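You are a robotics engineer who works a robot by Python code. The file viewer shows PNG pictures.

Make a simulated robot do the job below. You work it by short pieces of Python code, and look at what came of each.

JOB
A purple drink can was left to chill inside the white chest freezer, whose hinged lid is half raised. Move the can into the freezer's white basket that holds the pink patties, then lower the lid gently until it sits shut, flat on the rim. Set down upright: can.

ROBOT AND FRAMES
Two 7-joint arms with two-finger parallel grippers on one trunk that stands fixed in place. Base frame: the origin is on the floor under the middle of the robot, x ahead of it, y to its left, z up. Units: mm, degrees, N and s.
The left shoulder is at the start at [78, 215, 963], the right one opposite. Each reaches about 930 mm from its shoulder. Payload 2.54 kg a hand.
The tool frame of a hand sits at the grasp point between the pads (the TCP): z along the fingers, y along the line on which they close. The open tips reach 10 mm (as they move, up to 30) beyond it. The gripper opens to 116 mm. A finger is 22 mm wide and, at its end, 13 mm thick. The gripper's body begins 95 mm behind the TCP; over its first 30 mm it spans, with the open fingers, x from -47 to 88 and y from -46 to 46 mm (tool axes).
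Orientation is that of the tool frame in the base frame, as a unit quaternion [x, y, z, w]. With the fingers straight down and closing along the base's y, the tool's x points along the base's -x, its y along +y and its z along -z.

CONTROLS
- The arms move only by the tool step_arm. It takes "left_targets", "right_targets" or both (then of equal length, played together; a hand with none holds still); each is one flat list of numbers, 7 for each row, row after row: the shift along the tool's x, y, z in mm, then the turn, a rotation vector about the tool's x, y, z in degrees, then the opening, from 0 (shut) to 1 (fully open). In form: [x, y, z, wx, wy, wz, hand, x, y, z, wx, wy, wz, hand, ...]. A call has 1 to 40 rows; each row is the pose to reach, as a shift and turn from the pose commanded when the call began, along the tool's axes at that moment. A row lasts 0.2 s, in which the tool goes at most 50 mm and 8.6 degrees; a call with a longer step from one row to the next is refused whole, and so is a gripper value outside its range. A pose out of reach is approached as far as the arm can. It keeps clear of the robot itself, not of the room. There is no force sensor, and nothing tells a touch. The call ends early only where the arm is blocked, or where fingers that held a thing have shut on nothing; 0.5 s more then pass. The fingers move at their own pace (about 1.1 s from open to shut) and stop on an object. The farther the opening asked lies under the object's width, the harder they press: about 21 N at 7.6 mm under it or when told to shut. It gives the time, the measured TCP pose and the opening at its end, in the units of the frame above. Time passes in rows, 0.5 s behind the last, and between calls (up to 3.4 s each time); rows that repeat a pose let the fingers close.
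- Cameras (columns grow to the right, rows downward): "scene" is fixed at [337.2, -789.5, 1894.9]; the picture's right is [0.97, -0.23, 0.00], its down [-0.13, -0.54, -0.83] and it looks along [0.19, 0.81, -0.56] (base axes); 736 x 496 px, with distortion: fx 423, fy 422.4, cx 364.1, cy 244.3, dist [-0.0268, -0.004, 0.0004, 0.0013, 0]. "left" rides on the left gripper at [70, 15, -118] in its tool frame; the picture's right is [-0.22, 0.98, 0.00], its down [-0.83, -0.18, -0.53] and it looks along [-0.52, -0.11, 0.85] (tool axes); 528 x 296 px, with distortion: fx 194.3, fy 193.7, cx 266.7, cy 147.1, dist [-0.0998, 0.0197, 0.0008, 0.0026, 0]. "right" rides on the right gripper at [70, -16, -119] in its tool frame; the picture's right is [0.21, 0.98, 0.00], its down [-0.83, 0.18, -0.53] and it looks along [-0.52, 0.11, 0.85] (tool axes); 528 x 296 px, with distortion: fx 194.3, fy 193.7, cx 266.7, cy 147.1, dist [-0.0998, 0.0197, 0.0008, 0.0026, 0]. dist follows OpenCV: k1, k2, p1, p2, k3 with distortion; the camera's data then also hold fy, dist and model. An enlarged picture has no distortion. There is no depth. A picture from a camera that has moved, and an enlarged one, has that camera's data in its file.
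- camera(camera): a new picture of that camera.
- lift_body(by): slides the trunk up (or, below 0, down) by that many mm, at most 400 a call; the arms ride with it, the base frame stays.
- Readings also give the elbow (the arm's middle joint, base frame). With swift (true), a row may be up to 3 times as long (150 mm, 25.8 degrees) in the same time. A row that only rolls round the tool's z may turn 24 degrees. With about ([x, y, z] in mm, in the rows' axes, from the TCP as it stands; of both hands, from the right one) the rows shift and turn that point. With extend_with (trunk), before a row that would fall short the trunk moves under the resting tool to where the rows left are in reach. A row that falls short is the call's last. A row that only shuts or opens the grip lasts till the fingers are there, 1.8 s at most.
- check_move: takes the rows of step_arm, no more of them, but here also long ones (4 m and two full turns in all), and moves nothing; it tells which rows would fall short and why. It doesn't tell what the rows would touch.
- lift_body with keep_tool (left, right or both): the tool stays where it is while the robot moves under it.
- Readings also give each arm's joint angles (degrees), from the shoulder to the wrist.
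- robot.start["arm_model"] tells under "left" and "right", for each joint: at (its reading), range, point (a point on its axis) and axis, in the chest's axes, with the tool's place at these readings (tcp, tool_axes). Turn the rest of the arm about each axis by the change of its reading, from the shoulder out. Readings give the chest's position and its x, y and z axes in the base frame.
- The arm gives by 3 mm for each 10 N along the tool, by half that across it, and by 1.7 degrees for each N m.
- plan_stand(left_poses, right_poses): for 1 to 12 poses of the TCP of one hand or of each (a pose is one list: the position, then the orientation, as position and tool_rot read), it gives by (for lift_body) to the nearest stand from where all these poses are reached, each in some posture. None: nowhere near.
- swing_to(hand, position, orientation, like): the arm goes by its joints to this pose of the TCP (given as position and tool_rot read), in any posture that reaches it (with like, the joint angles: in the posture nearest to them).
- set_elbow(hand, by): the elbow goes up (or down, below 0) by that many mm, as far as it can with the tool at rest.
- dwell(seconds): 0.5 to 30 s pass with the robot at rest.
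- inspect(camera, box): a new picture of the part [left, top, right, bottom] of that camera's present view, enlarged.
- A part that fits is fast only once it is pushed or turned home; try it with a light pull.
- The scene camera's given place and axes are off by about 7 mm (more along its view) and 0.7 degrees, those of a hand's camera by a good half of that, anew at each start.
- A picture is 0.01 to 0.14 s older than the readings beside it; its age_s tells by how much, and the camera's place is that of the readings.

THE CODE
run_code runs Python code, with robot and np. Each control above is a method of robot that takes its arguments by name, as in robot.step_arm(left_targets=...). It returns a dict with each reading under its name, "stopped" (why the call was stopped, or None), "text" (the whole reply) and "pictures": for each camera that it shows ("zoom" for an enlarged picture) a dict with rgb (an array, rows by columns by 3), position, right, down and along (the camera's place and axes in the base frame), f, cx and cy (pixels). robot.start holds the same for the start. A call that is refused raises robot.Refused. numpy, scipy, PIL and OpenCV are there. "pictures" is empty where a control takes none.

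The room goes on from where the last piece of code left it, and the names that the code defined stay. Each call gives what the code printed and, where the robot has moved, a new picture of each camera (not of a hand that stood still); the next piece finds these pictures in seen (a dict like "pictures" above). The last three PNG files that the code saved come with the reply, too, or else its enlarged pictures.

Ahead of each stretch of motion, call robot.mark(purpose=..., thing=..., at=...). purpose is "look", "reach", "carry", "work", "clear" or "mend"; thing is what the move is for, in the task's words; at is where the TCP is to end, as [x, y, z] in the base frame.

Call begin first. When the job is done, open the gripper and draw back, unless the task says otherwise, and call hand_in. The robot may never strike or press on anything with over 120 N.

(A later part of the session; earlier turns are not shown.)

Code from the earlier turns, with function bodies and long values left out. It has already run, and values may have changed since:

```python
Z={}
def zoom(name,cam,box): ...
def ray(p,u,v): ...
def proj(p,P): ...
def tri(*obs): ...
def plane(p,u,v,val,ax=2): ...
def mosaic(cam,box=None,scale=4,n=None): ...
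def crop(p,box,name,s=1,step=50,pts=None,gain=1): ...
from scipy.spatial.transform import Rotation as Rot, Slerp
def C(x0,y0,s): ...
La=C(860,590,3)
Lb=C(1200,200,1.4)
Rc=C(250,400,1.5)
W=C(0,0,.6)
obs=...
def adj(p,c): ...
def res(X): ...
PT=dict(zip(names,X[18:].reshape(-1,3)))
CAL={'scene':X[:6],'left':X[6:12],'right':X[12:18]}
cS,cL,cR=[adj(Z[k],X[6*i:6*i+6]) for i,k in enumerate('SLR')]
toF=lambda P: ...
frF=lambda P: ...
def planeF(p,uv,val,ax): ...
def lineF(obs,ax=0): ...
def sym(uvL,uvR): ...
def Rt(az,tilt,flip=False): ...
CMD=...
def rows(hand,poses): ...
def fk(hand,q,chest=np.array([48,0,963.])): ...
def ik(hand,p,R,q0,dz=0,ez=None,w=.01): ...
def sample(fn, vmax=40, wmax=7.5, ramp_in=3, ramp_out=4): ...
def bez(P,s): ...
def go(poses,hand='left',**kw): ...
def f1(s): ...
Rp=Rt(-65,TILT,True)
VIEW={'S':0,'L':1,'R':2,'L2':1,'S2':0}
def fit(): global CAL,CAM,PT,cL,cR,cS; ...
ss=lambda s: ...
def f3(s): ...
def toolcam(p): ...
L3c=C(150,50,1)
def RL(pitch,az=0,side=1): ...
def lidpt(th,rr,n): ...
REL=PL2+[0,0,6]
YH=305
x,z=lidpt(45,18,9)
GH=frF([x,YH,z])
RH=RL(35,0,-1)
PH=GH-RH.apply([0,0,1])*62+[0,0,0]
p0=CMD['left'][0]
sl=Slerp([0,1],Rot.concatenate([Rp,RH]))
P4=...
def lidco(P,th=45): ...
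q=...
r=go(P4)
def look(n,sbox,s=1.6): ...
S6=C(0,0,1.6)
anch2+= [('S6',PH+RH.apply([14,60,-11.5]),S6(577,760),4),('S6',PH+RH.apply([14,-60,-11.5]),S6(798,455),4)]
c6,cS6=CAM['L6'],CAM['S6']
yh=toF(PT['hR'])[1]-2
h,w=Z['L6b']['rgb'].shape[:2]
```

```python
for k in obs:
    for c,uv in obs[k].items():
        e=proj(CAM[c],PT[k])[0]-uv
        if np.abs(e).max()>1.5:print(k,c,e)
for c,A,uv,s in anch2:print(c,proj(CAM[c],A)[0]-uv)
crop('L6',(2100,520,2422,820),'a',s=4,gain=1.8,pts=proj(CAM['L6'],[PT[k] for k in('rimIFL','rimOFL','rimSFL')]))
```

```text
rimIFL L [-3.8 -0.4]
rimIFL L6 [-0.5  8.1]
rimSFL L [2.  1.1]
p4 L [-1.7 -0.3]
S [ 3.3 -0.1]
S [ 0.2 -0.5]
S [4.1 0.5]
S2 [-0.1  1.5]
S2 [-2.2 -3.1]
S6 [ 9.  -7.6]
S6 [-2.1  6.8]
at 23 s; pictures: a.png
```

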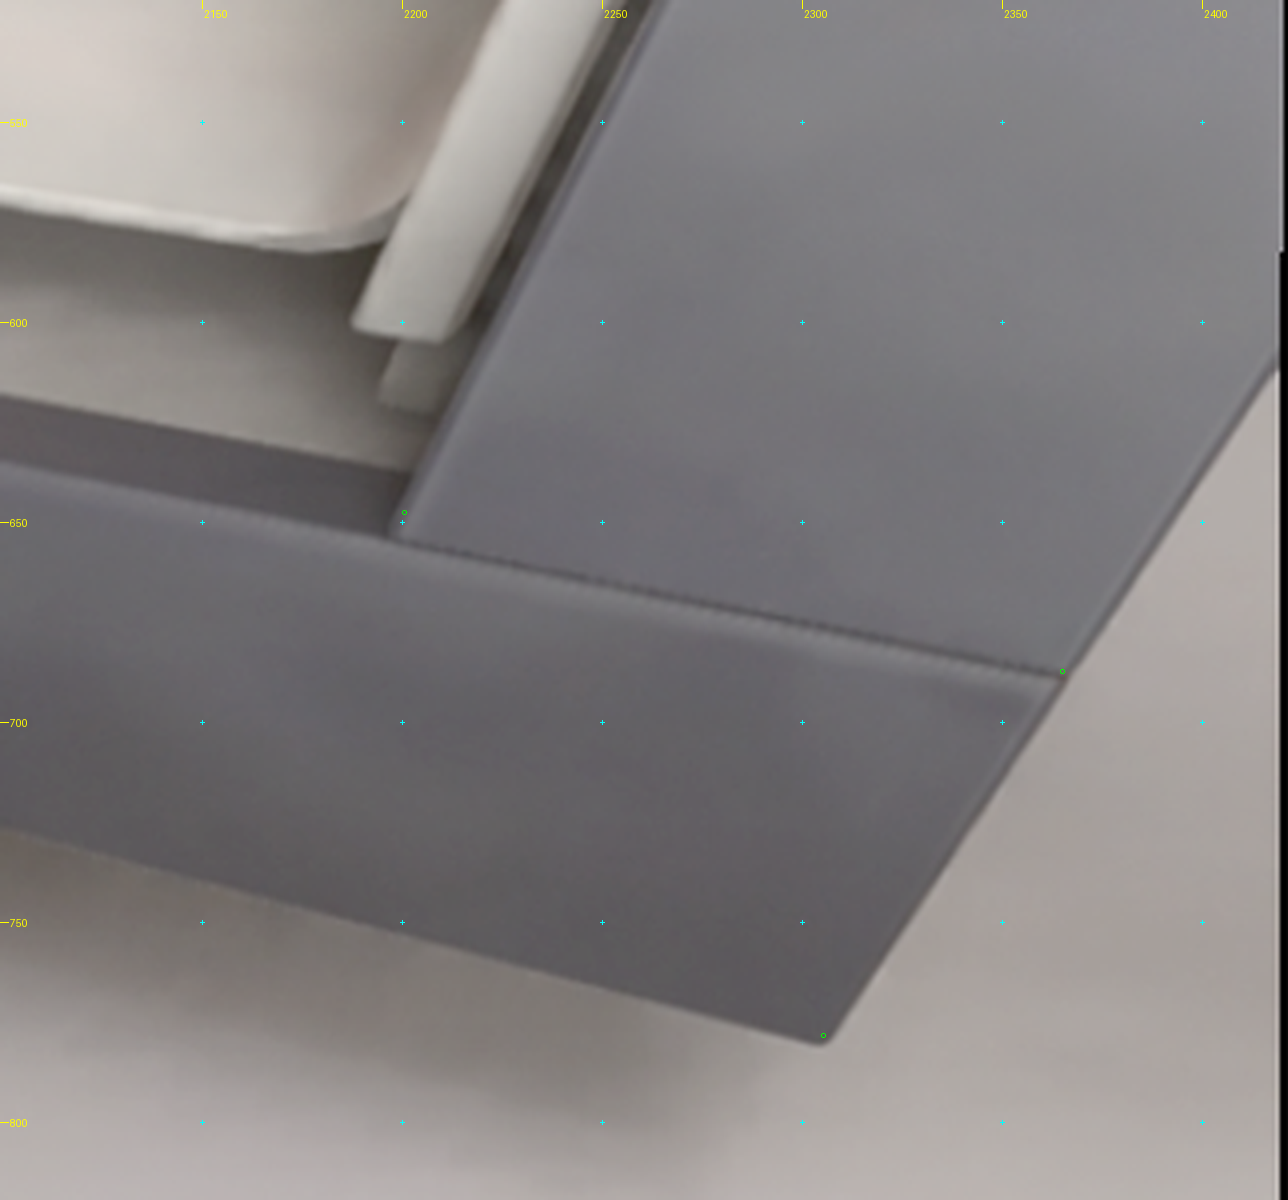

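```python
obs['rimIFL']['L6']=(2198.5,654)
mid=(np.array(S6(577,760))+S6(798,455))/2
anch2=anch2[:5]+[('S6',PH+RH.apply([13,0,-12]),mid,3)]
fit()
for k in PT:
    if k[0] in 'rhpc':print(k,toF(PT[k]),lidco(PT[k]))
for c,A,uv,s in anch2:print(c,proj(CAM[c],A)[0]-uv)
c6,cS6=CAM['L6'],CAM['S6']
tc=lambda k:adj(toolcam(Z[k]),CAL['left'])
for nm,k,uvs in (('open','L',[Lb(656,508)]),('105','L6',[W(970,332)]),('64','L3',[L3c(596,191)])):print(nm,[plane(tc(k),*uv,13,0) for uv in uvs])
print('open tip',plane(tc('L'),*Lb(466,452),11,0),plane(tc('L'),*Lb(466,598),-11,0),plane(tc('L'),*La(255,165),11,0),plane(tc('L'),*La(378,420),-11,0))
print('lid lower edge',lineF([(c6,W(698,32)),(c6,W(713,88)),(c6,W(789,468)),(c6,W(827,625)),(cS6,S6(663,443)),(cS6,S6(1055,1046))],1))
yh=toF(PT['hR'])[1]-2;HP=[]
for uv in [(826,808),(838,818),(940,777),(962,780),(1014,774),(950,731),(925,735)]:
    P=planeF(cS6,S6(*uv),yh,1);print(uv,P,lidco(frF(P)));HP.append(P[[0,2]])
print('lid underside at left end',[planeF(c6,W(*uv),631,1) for uv in [(838,335),(839,600)]])
print('rim back left',planeF(c6,W(841,322),883,2))
print('lid back right', [planeF(cR,Rc(*uv),-632,1) for uv in [(498,1210),(295,1348)]],planeF(cR,Rc(505,1192),883,2))
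```

```text
[[1.9, 2.09, -9.11, -0.91, 0.77, -0.94], [1.83, 1.49, -9.04, -0.17, -0.05, 0.34], [-1.16, -2.83, -4.29, 0.2, 0.07, 0.25]] 22.172484748236595 2.689576675875145
can [ 313.4 -129.5  758.9] [-534.5 -368. ]
rimIFL [ 59.1 573.1 883.9] [-266.3 -459.5]
rimOFL [ -0.  637.1 883.9] [-224.5 -501.3]
rimSFL [  0.2 574.2 884.2] [-224.5 -500.9]
rimIFR [  55.5 -573.5  884. ] [-263.7 -462. ]
rimIBR [ 641.6 -576.3  884.1] [-678.1  -47.5]
p4 [537.2 469.1 721.5] [-719.1 -236.2]
p3 [411.6 468.5 720.6] [-631.  -325.7]
hL [ 163.1  372.2 1412.6] [ 34. -12.]
hR [ 163.5  226.  1411.1] [ 32.7 -12.9]
S [ 3.4 -0. ]
S [ 0.2 -0.6]
S [ 3.6 -0.3]
S2 [-0.5  1.5]
S2 [-2.6 -3.2]
S6 [1.2 0.5]
open [array([ 13. ,  69.9, -18.6])]
105 [array([ 13. ,  64.9, -12.4])]
64 [array([13. , 44.3, -1. ])]
open tip [11.  58.8  9.7] [-11.   58.3   9.6] [ 11.  -57.2  10.1] [-11.  -57.8  10.8]
lid lower edge (array([ 194.6, 1402. ]), array([-0.2,  0.8, -1.6,  1. , -0.6,  0.6]))
(826, 808) [ 162.6  224.  1411.8] [ 33.7 -13. ]
(838, 818) [ 167.1  224.  1407.7] [ 27.7 -12.7]
(940, 777) [ 202.4  224.  1420.4] [11.7 21.2]
(962, 780) [ 210.4  224.  1418.7] [ 4.9 25.7]
(1014, 774) [ 229.   224.  1419.6] [-7.6 39.4]
(950, 731) [ 204.6  224.  1437. ] [21.9 34.5]
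(925, 735) [ 195.9  224.  1436.2] [27.5 27.7]
lid underside at left end [array([662.9, 631. , 936.9]), array([ 247.5,  631. , 1348.1])]
rim back left [709.  635.3 883. ]
lid back right [array([ 688.1, -632. ,  898.6]), array([ 579.4, -632. , 1006.1])] [ 702.7 -640.9  883. ]
at 23 s; pictures: none, as the robot has not moved
```

```python
HG=np.array([714,895.]);YH=315
tipext=lambda gap:np.interp(gap,[0,40,55,64,85,105,116],[29,29.7,28.7,27.6,23.3,16.2,10])
def cage(th,play=1.,phi=None,rt=None):
    k=np.clip(1-th/45,0,1)
    if phi is None:phi=-10+23*k
    if rt is None:rt=-6+15*k
    f=np.radians(phi);u=np.array([-np.sin(f),np.cos(f)]);t=np.array([-np.cos(f),-np.sin(f)])
    lo=min(np.array([32.5,-13])@u,np.array([27.7,-12.9])@u)
    s=(rt-lo*u[0])/t[0]
    rr=np.linspace(-35,27.5,200);top=np.stack([rr,np.interp(rr,[-35,-7.6,21.9,27.5],[42.3,39.4,34.5,27.7])],1)
    hi=(top[top@t<=s]@u).max();gap=hi-lo+play
    c=u*(lo+hi)/2+t*(s-tipext(gap));x,z=lidpt(th,*c)
    R=RL(th+phi,0,-1)*Rot.from_euler('y',22*ss(k/.8),degrees=True)
    return frF([x,YH,z]),R,gap/116.1
q=np.array(r['left_joint angles'])
for th in range(45,-1,-5):
    p,R,g=cage(th);q,e,pts=ik('left',p,R,q,90);print(th,p,round(g*116.1,1),q,round(e,1),pts[3],pts[5])
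print(robot.check_move(left_targets=rows('left',[cage(th) for th in np.linspace(45,0,19)]))['text'])
```

```text
45 [ 696.8  308.2 1423.4] 46.7 [141.7  26.2 -96.2  36.  -84.   82.9 -81.6] 0.0 [ 279.6  351.6 1305.1] [ 504.4  314.4 1558.3]
40 [ 652.3  309.6 1376. ] 47.9 [143.6  43.3 -96.4  67.5 -86.6  79.5 -67.1] 0.0 [ 239.   440.6 1267.7] [ 454.6  320.8 1502.6]
35 [ 612.3  310.9 1325. ] 49.4 [143.8  56.  -96.   87.6 -87.9  75.8 -60. ] 0.0 [ 205.   494.2 1222.7] [ 410.3  334.5 1442.7]
30 [ 577.   312.  1270.7] 50.7 [142.7  67.9 -95.9 103.2 -88.5  70.8 -57. ] 0.0 [ 170.5  531.9 1171. ] [ 372.3  352.5 1378.7]
25 [ 546.6  313.  1213.4] 52.2 [140.7  79.7 -96.9 115.8 -88.9  64.2 -57.5] 0.0 [ 131.9  555.8 1115.1] [ 341.1  371.9 1311.1]
20 [ 521.3  313.9 1153.7] 53.7 [138.   91.4 -99.7 125.8 -89.6  56.3 -61.4] 0.0 [  88.1  565.3 1059.2] [ 316.6  389.6 1240.7]
15 [ 501.4  314.5 1091.9] 55.1 [ 134.7  102.5 -104.9  133.1  -91.1   47.5  -68.3] 0.0 [  41.2  560.9 1009.4] [ 297.6  403.  1168.6]
10 [ 487.1  315.  1028.8] 56.6 [ 130.6  112.1 -112.5  137.9  -94.7   37.9  -76.6] 0.0 [ -4.  546.2 972.7] [ 282.7  409.5 1095.8]
5 [478.4 315.2 964.6] 58.2 [ 126.4  118.9 -123.   139.5 -100.6   26.8  -84.5] 0.0 [-39.8 529.5 952.7] [ 271.4  410.  1022.8]
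0 [475.4 315.3 900. ] 59.6 [ 122.8  121.  -135.2  137.  -104.1   13.3  -94. ] 0.0 [-55.6 522.3 950.2] [266.1 410.2 949.1]
every row is in reach
at 23 s; pictures: scene
```

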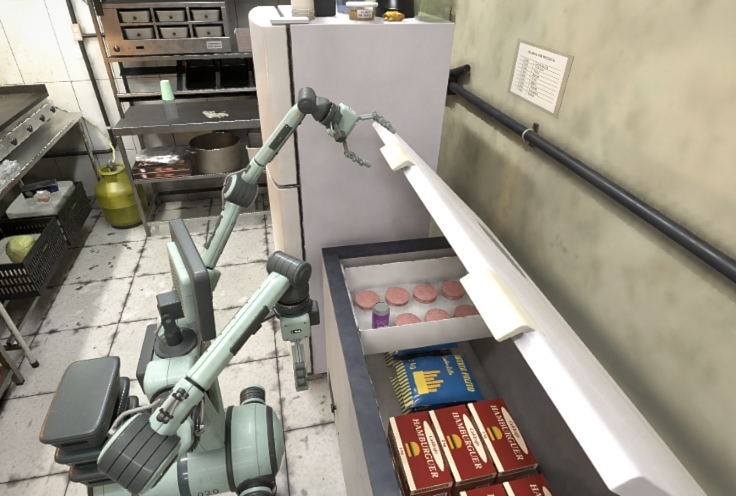

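```python
GH,RH,g=cage(45)
P5=sample(lambda s:(PH+(GH-PH)*s,RH,.9-.27*s),vmax=20,ramp_in=2,ramp_out=3)
robot.mark(purpose='reach',thing='freezer lid handle',at=GH.tolist())
r=go(P5+[(GH,RH,41/116.1)])
c7,cS7=look('7',[290,70,460,200])
```

```text
time: 25.0
left_position: [695.5, 308.3, 1424.9]
left_tool_rot: [-0.617, 0.636, -0.333, 0.322]
left_finger_gap: 47.5
left_joint angles: [141.7, 26.0, -95.8, 35.5, -84.3, 83.0, -81.8]
left_elbow: [279.0, 349.6, 1306.1]
right_position: [355.7, -215.3, 1215.3]
right_tool_rot: [0.0, 1.0, 0.0, 0.0]
right_finger_gap: 116.1
right_joint angles: [-6.4, 139.7, 49.9, 97.6, -31.7, 108.3, -135.6]
right_elbow: [122.7, -428.5, 1326.4]
left joints allow a turn about the tool's z of: [90.0, -250.0]
trunk travel left (down, up): [-289.0, 0.0]
chest position: [48.0, -0.8, 1053.0]
chest axes: [[1.0, 0.0, 0.0001], [0.0, 1.0, 0.0], [-0.0001, 0.0, 1.0]]
cmd [ 696.8  308.2 1423.4] err [-1.3  0.1  1.5] [-0.1 -0.2  0.1]
at 25 s; pictures: scene, left, a.png, b.png
```

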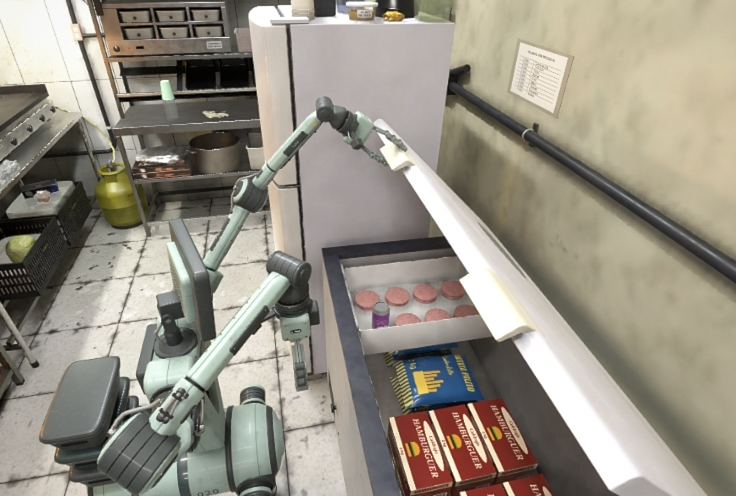

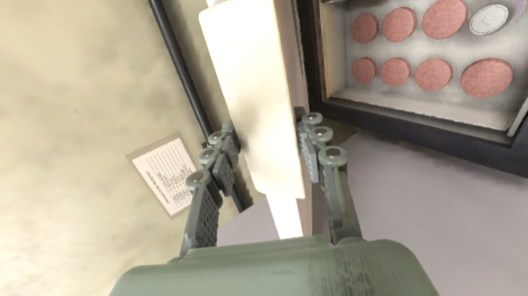

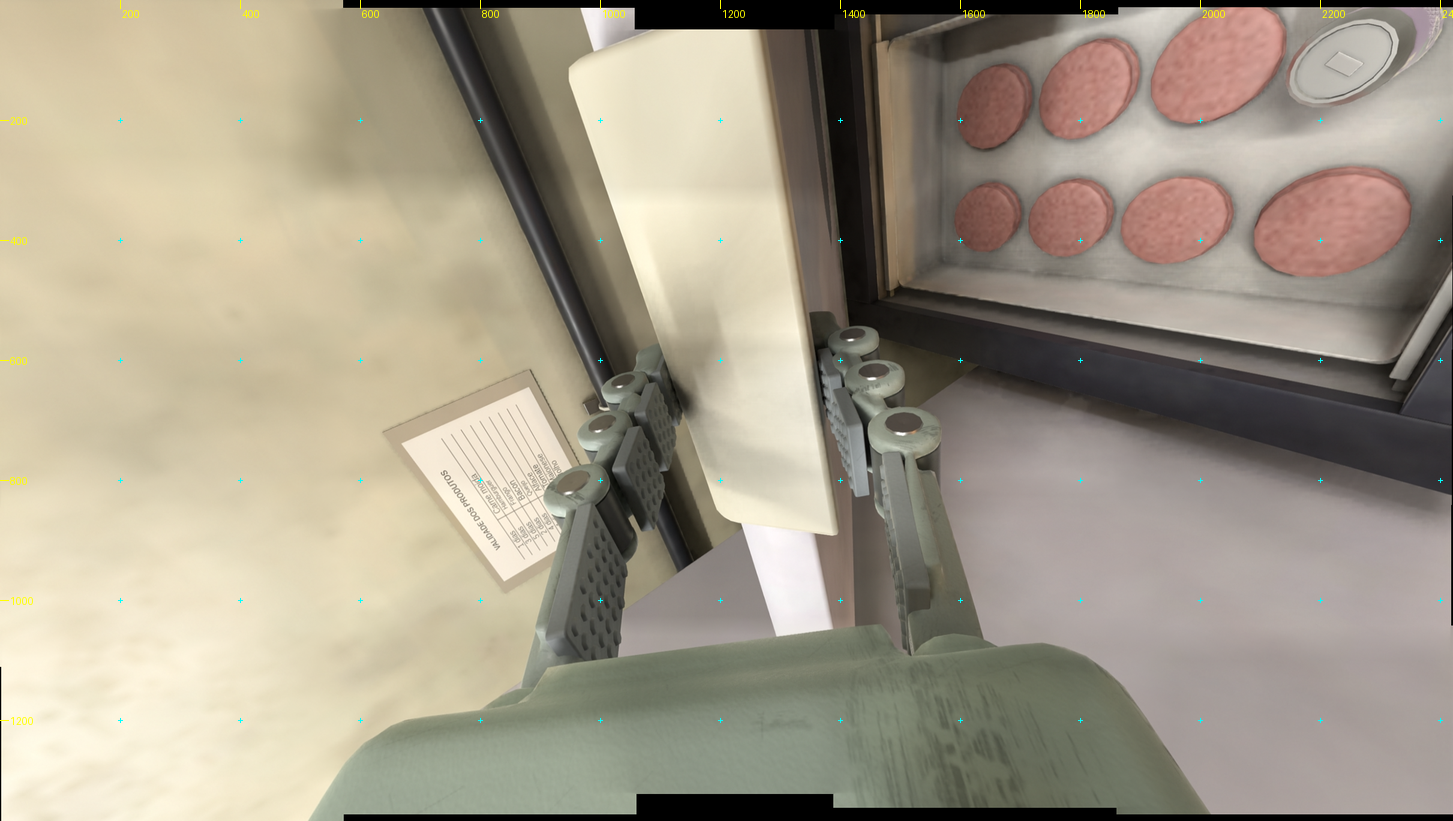

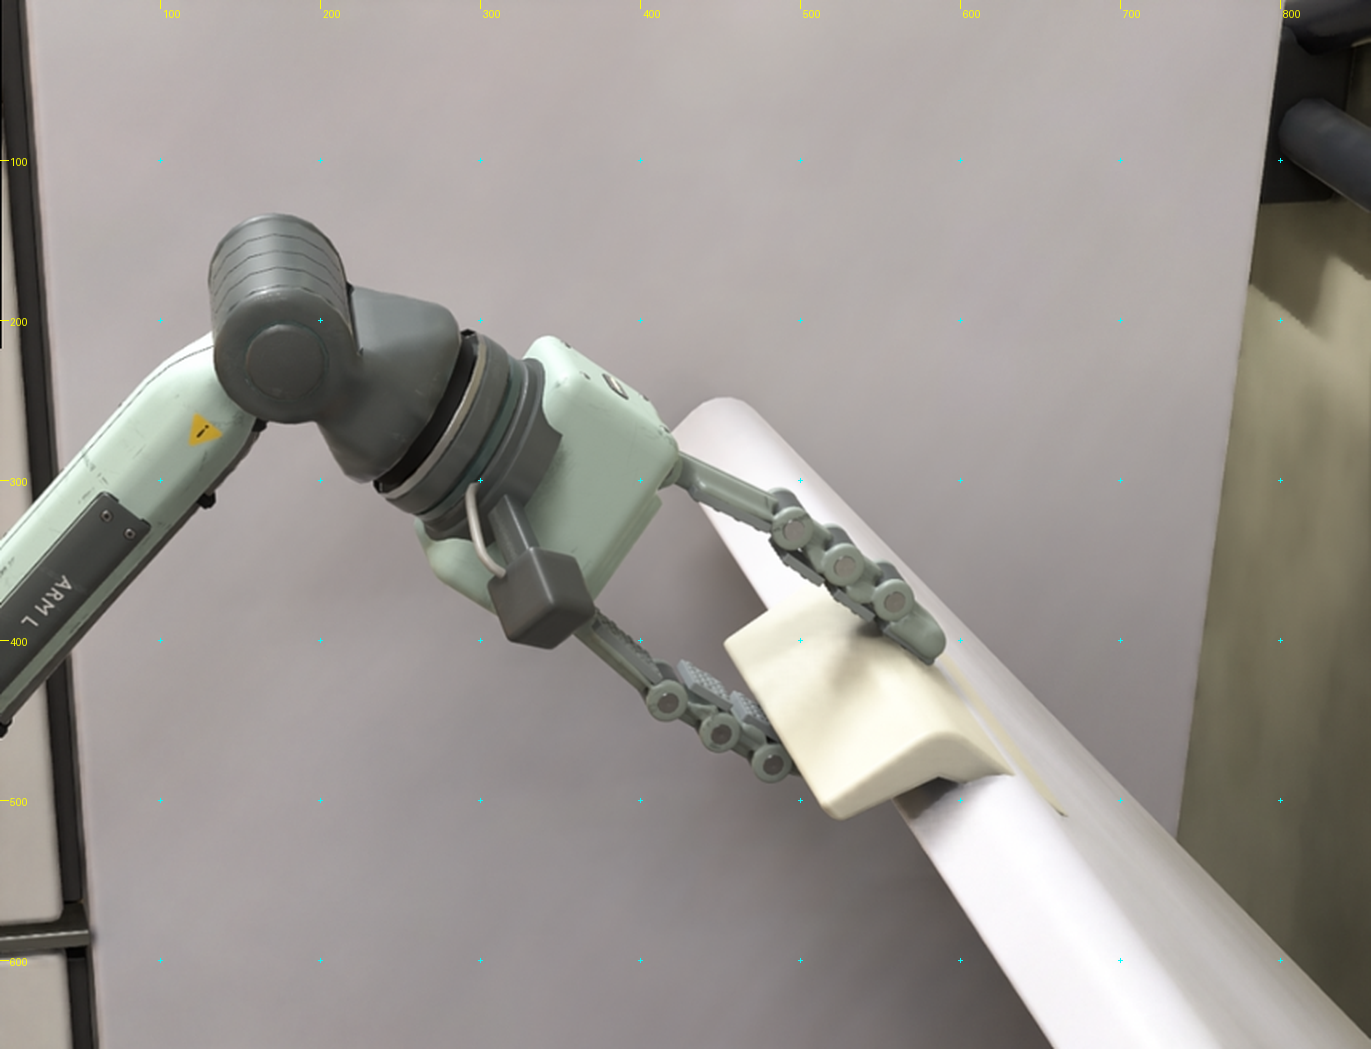

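```python
P6=sample(lambda s:cage(45-23*s,play=-1),vmax=22,ramp_in=4,ramp_out=4)
robot.mark(purpose='work',thing='freezer lid',at=cage(0)[0].tolist())
r=go(P6)
c8,cS8=look('8',[240,140,430,290],1.4)
```

```text
time: 29.0
left_position: [530.9, 313.5, 1177.7]
left_tool_rot: [-0.523, 0.645, -0.469, 0.301]
left_finger_gap: 53.2
left_joint angles: [135.8, 87.0, -94.8, 122.7, -90.3, 59.5, -58.7]
left_elbow: [105.5, 563.0, 1078.7]
right_position: [356.0, -215.0, 1215.4]
right_tool_rot: [0.0, 1.0, 0.0, 0.0]
right_finger_gap: 116.1
right_joint angles: [-6.4, 139.7, 49.8, 97.7, -31.7, 108.3, -135.6]
right_elbow: [120.2, -431.5, 1328.2]
left joints allow a turn about the tool's z of: [110.0, -230.0]
trunk travel left (down, up): [-289.0, 0.0]
chest position: [48.5, 1.0, 1052.5]
chest axes: [[1.0, 0.0, -0.0002], [0.0, 1.0, -0.0004], [0.0002, 0.0004, 1.0]]
cmd [ 530.6  313.6 1177.9] err [ 0.3 -0.1 -0.2] [ 0.1 -0.6  0.3]
at 29 s; pictures: scene, left, a.png, b.png
```

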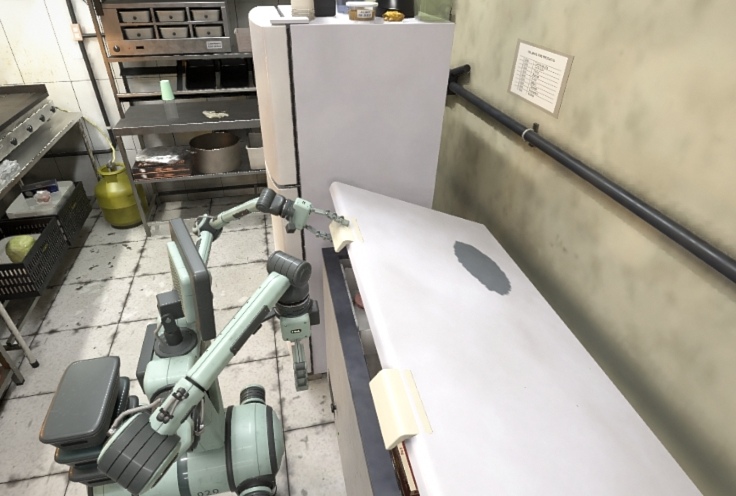

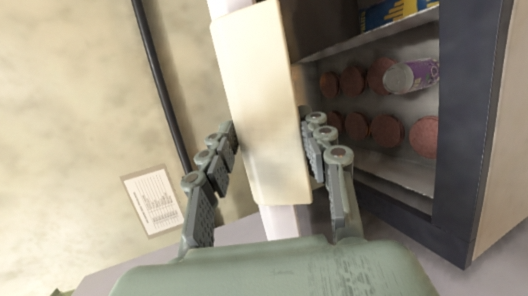

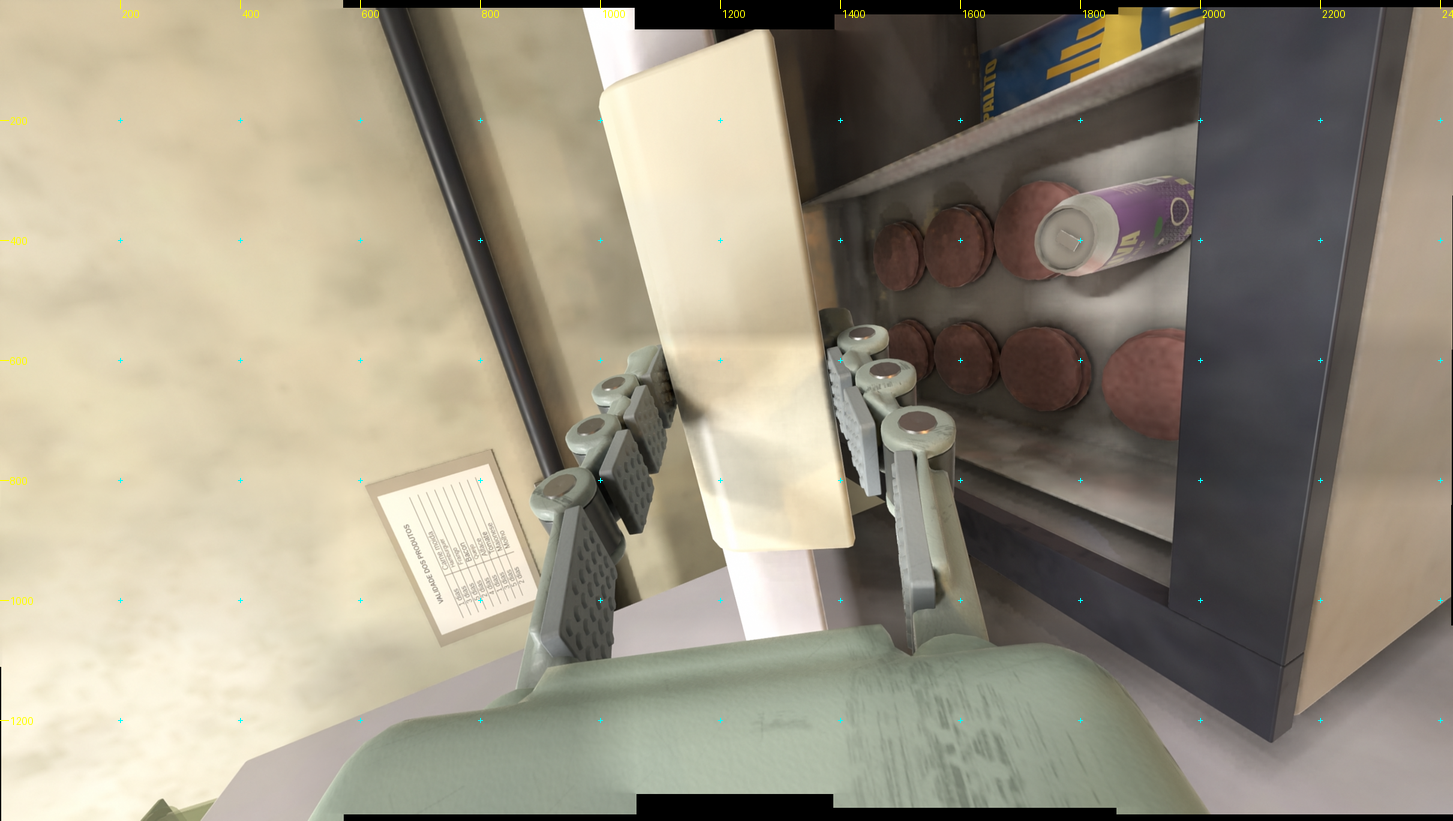

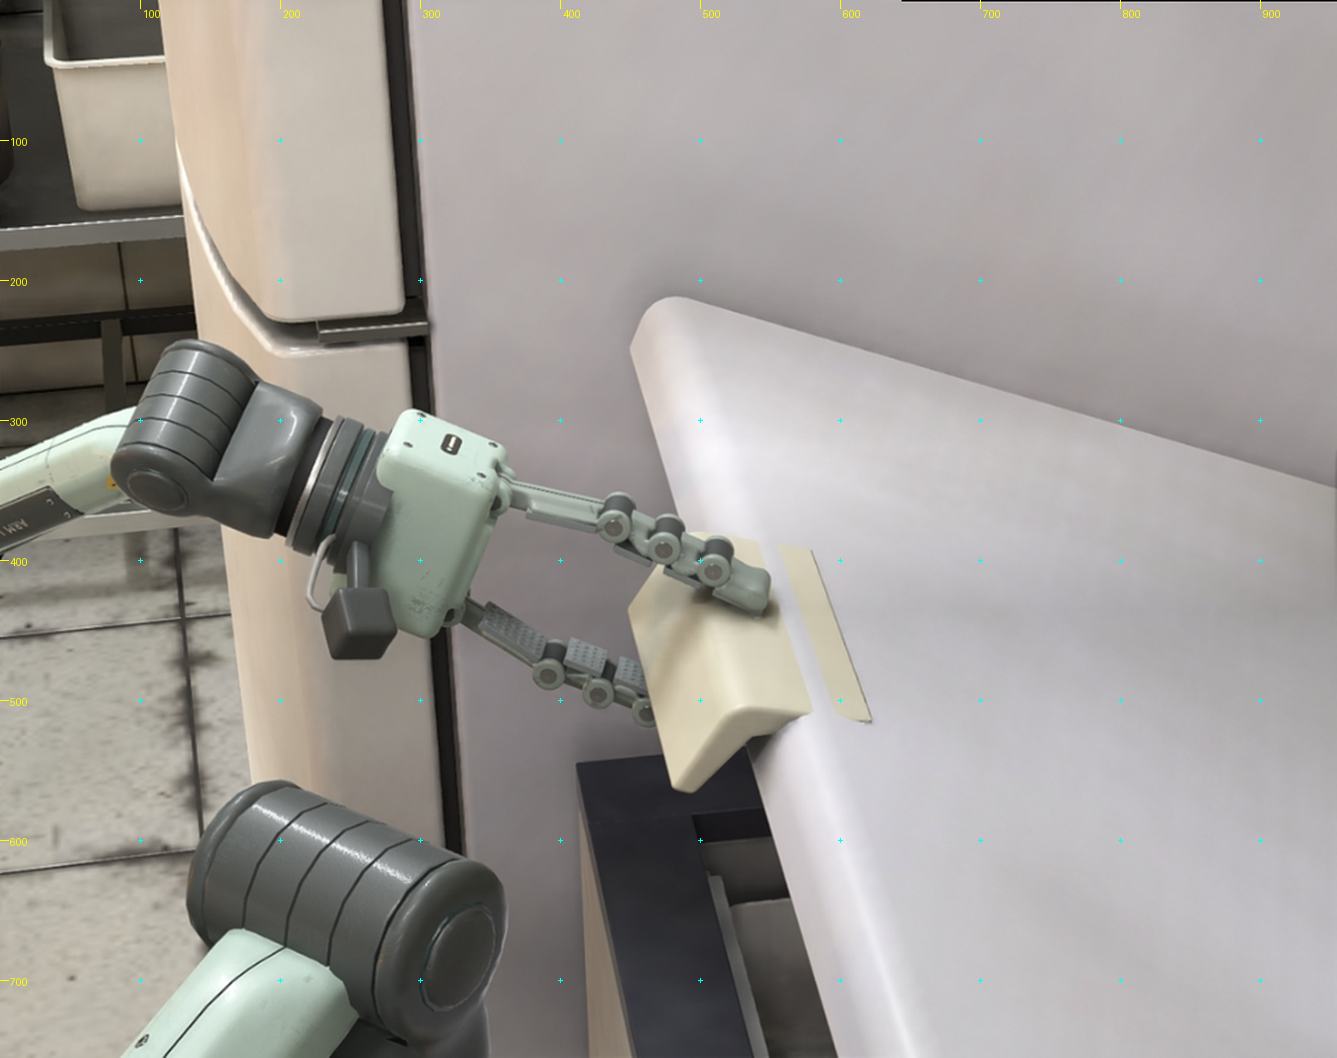

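```python
S8=C(0,0,1.4)
P,e=tri((c8,*W(854,544)),(cS8,*S8(628,609)));print(toF(P),e,lidco(P,22))
for uv,y in (((628,609),372.2),((672,784),226),((810,712),224),((872,721),224),((630,348),626)):
    P=planeF(cS8,S8(*uv),y,1);print(P,lidco(frF(P),22))
print(lidco(frF(planeF(cS6,S6(663,443),626,1))))
print('rim',planeF(c8,W(1283,667),884,2),planeF(c8,W(1385,10),884,2),planeF(c8,W(1272,742),884,2),toF(tri((c8,*W(1272,742)),(cS8,*S8(576,763)))[0]))
print('closed pred: lid edge',lidpt(0,4.3,2.7),'lip',lidpt(0,33.5,-13),'lower tip',lidpt(0,9,-18))
```

```text
[   1.7  372.5 1155.2] [0.0, 0.0] [ 36.4 -14.1]
[   1.7  372.2 1155.4] [ 36.5 -14. ]
[   0.7  226.  1157.3] [ 38.  -12.5]
[  60.4  224.  1189. ] [-5.4 39.2]
[  87.6  224.  1181.2] [-33.5  42.1]
[  37.6  626.  1160.6] [5.1 4.3]
[3.1 3.2]
rim [  0.7 575.7 884. ] [  0.6 236.3 884. ] [  0.4 637.9 884. ] [  0.1 637.7 883.7]
closed pred: lid edge [-11.8 886.2] lip [-41.  870.5] lower tip [-16.5 865.5]
at 29 s; pictures: none, as the robot has not moved
```

```python
v=np.array([.3,.7,1.1,1.5,1.65,1.65,1.65,1.65,1.65,1.65,1.6,1.45,1.25,1.05,.85,.65,.5,.38,.3,.24,.18,.12]);ths=22-22.05*np.cumsum(v)/v.sum()
P7=[cage(t,play=-1) for t in ths]
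print(robot.check_move(left_targets=rows('left',P7))['text'])
robot.mark(purpose='work',thing='freezer lid',at=P7[-1][0].tolist())
r=go(P7)
c9,cS9=look('9',[250,220,440,400],1.3)
```

```text
every row is in reach
time: 33.4
left_position: [475.0, 314.6, 904.0]
left_tool_rot: [-0.444, 0.632, -0.547, 0.323]
left_finger_gap: 60.8
left_joint angles: [122.6, 121.1, -135.1, 137.3, -104.8, 12.5, -93.6]
left_elbow: [-55.8, 521.7, 951.0]
right_position: [355.4, -216.4, 1213.9]
right_tool_rot: [0.0, 1.0, 0.0, 0.001]
right_finger_gap: 116.1
right_joint angles: [-6.4, 139.6, 49.8, 97.8, -31.8, 108.2, -135.5]
right_elbow: [120.2, -431.5, 1328.2]
left joints allow a turn about the tool's z of: [140.0, -280.0]
trunk travel left (down, up): [-289.0, 0.0]
chest position: [47.6, 0.5, 1053.9]
chest axes: [[1.0, 0.0, 0.0006], [0.0, 1.0, 0.0], [-0.0006, 0.0, 1.0]]
cmd [475.2 315.4 899.4] err [-0.2 -0.8  4.6] [-0.  -0.9 -0.1]
at 33 s; pictures: scene, left, a.png, b.png
```

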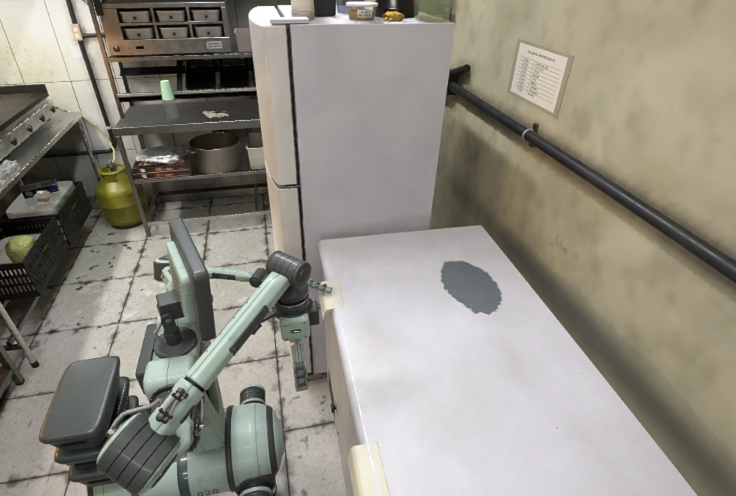

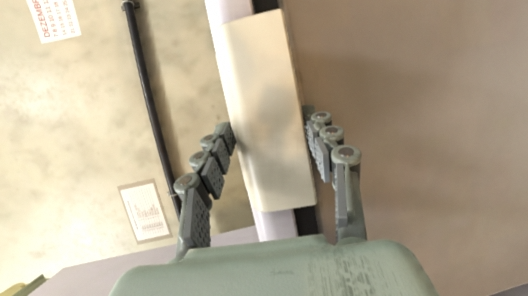

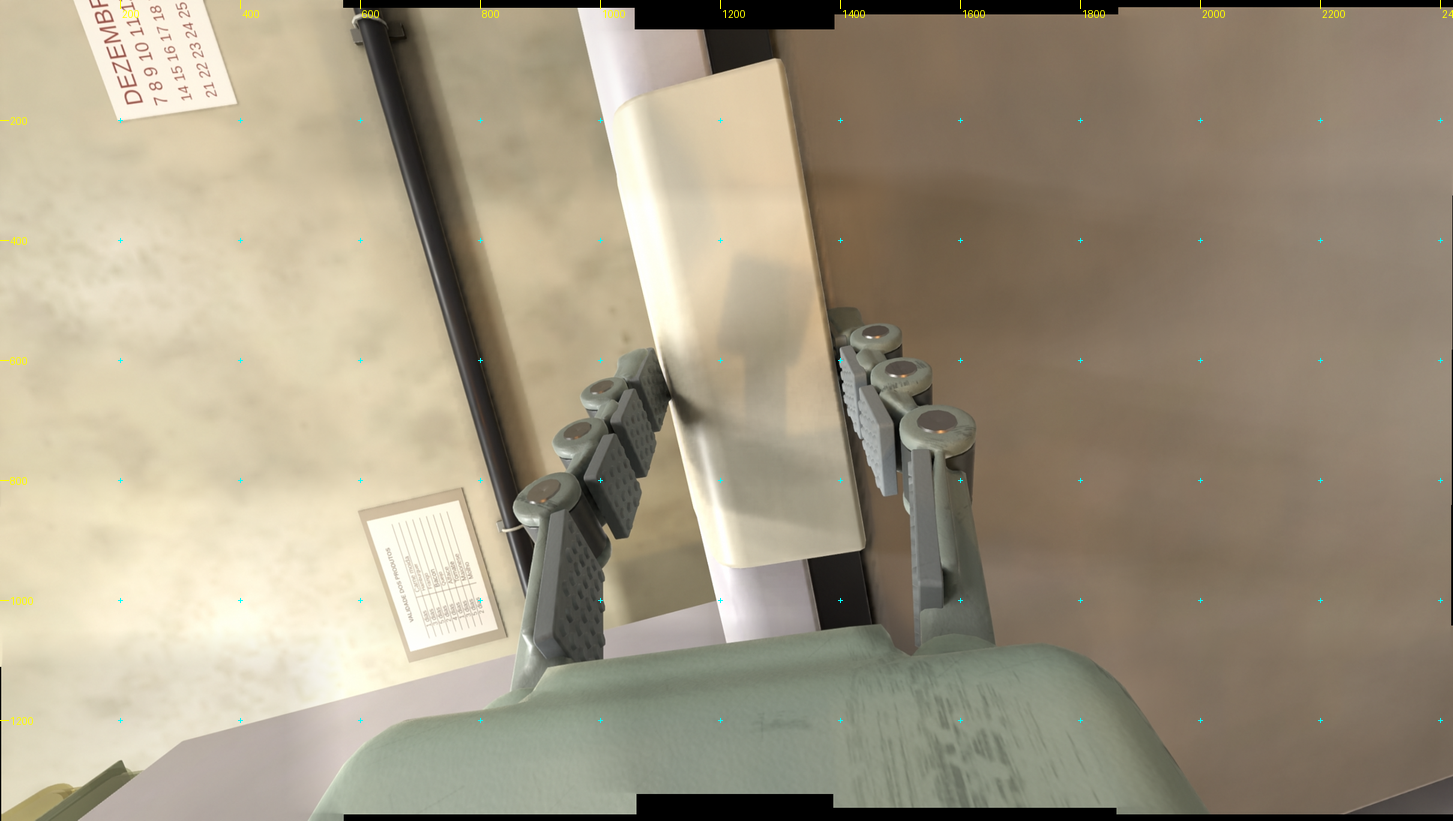

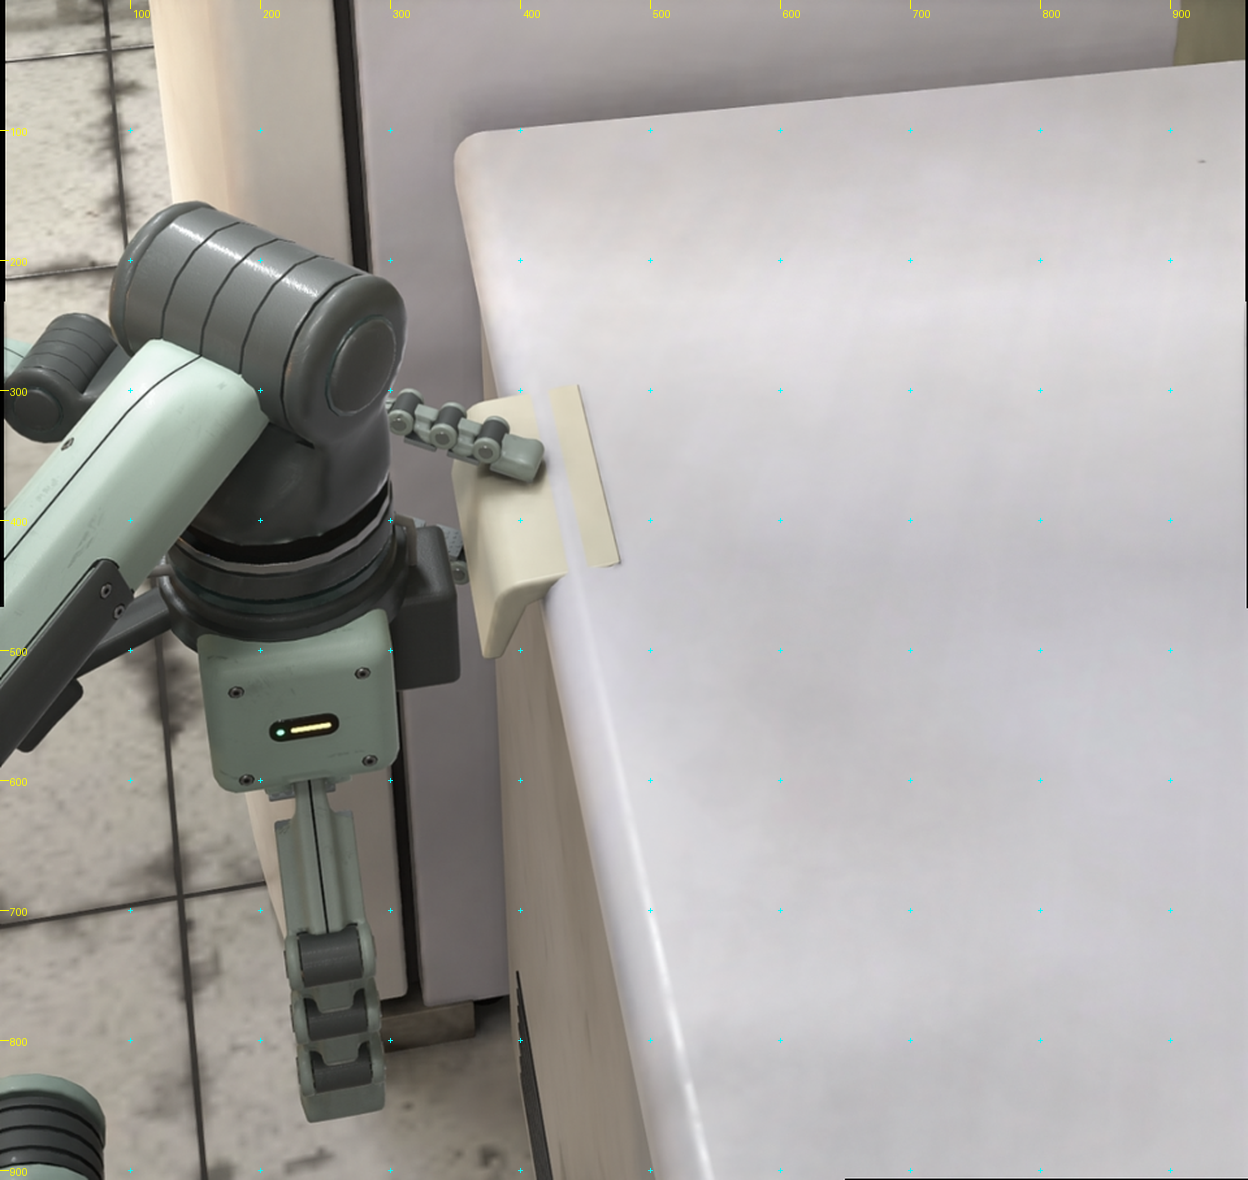

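```python
S9=C(0,0,1.3)
print('lip',toF(tri((c9,*W(781,60)),(cS9,*S9(484,654)))[0]))
print('lid top far edge',[planeF(cS9,S9(*uv),628,1) for uv in [(520,128),(900,92),(1240,61)]])
print('lid lower edge',[planeF(c9,W(*uv),-15,0) for uv in [(700,32),(712,75),(807,562),(820,628)]])
Z['L9b']=mosaic('left',[200,0,330,50],6);h,w=Z['L9b']['rgb'].shape[:2];crop('L9b',(0,0,w,h),'a',s=1.5,step=100,gain=2.2)
p0,R0=CMD['left'];p1=p0+[0,0,3];END=p0+[-105,75,25]
Rend=Rot.from_euler('z',-8,degrees=True)*R0;sl=Slerp([0,1],Rot.concatenate([R0,Rend]))
P8=[(p0,R0,.72)]+sample(lambda s:(bez([p0,p0+[-55,24,10],END],s),sl(s),.72+.28*s),vmax=30,ramp_in=3,ramp_out=3)
q=np.array(r['left_joint angles']);print(ik('left',END,Rend,q,90))
print(robot.check_move(left_targets=rows('left',P8))['text'])
```

```text
lip [-46.  227.1 874.7]
lid top far edge [array([ 29.1, 628. , 929.8]), array([275.8, 628. , 929.2]), array([507.6, 628. , 927.7])]
lid lower edge [array([-15. , 199. , 889.3]), array([-15. , 212. , 888.2]), array([-15. , 388.3, 888.9]), array([-15. , 417.6, 889. ])]
(array([ 130.4,  147. , -115.3,  130.7,  -58. ,   55.6, -139.7]), np.float64(0.004416758503011355), array([[  78. ,  150.6, 1053. ],
       [  78. ,  215. , 1053. ],
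       [  10.9,  272.2,  995.9],
       [-132.5,  420.8,  862.7],
       [ -34.6,  462.8,  892.5],
       [ 176. ,  513.4,  973.3],
       [ 221.5,  484.6,  961.9]]))
every row is in reach
at 33 s; pictures: scene, a.png
```

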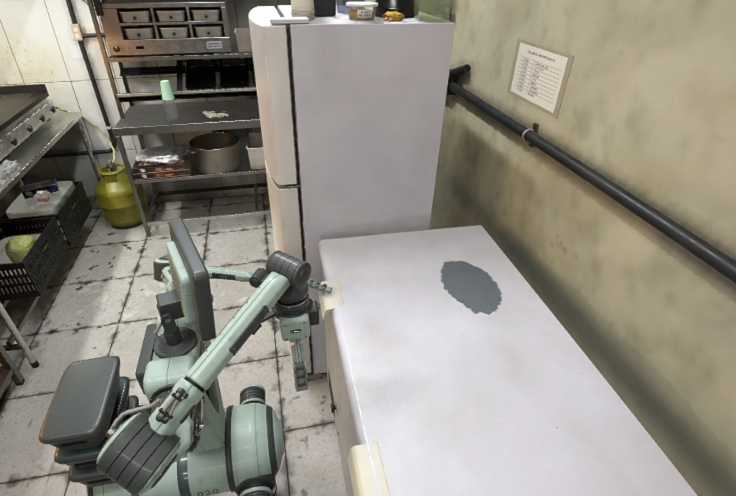

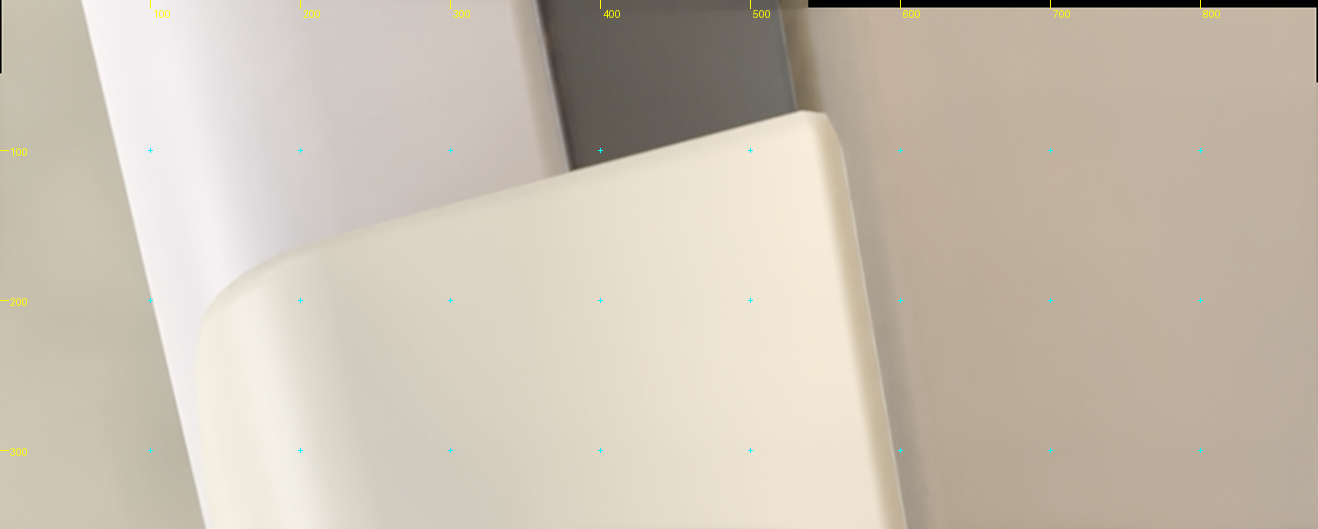

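```python
END=p0+[-90,55,20]
Rend=Rot.from_euler('z',-4,degrees=True)*R0;sl=Slerp([0,1],Rot.concatenate([R0,Rend]))
P8=[(p0,R0,.72)]+sample(lambda s:(bez([p0,p0+[-50,22,10],END],s),sl(s),.72+.28*s),vmax=30,ramp_in=3,ramp_out=3)
t=robot.check_move(left_targets=rows('left',P8))['text'];print(t);assert 'every row' in t
robot.mark(purpose='clear',thing='freezer lid',at=END.tolist())
r=go(P8)
c10,cS10=look('10',[250,220,440,400],1.3)
```

```text
every row is in reach
time: 36.4
left_position: [384.6, 369.4, 918.7]
left_tool_rot: [-0.427, 0.65, -0.553, 0.298]
left_finger_gap: 114.8
left_joint angles: [118.4, 142.4, -117.1, 135.9, -56.1, 38.3, -141.3]
left_elbow: [-155.4, 443.1, 915.6]
right_position: [355.9, -216.4, 1213.8]
right_tool_rot: [0.0, 1.0, 0.0, 0.0]
right_finger_gap: 116.1
right_joint angles: [-6.4, 139.7, 49.9, 97.6, -31.7, 108.3, -135.6]
right_elbow: [120.9, -430.5, 1325.4]
left joints allow a turn about the tool's z of: [30.0, -360.0]
trunk travel left (down, up): [-289.0, 0.0]
chest position: [48.3, -1.5, 1052.6]
chest axes: [[1.0, 0.0, 0.0], [0.0, 1.0, 0.0], [0.0, 0.0, 1.0]]
cmd [385.2 370.4 919.4] err [-0.6 -1.  -0.7] [0.  0.2 0. ]
at 36 s; pictures: scene, left, a.png, b.png
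```

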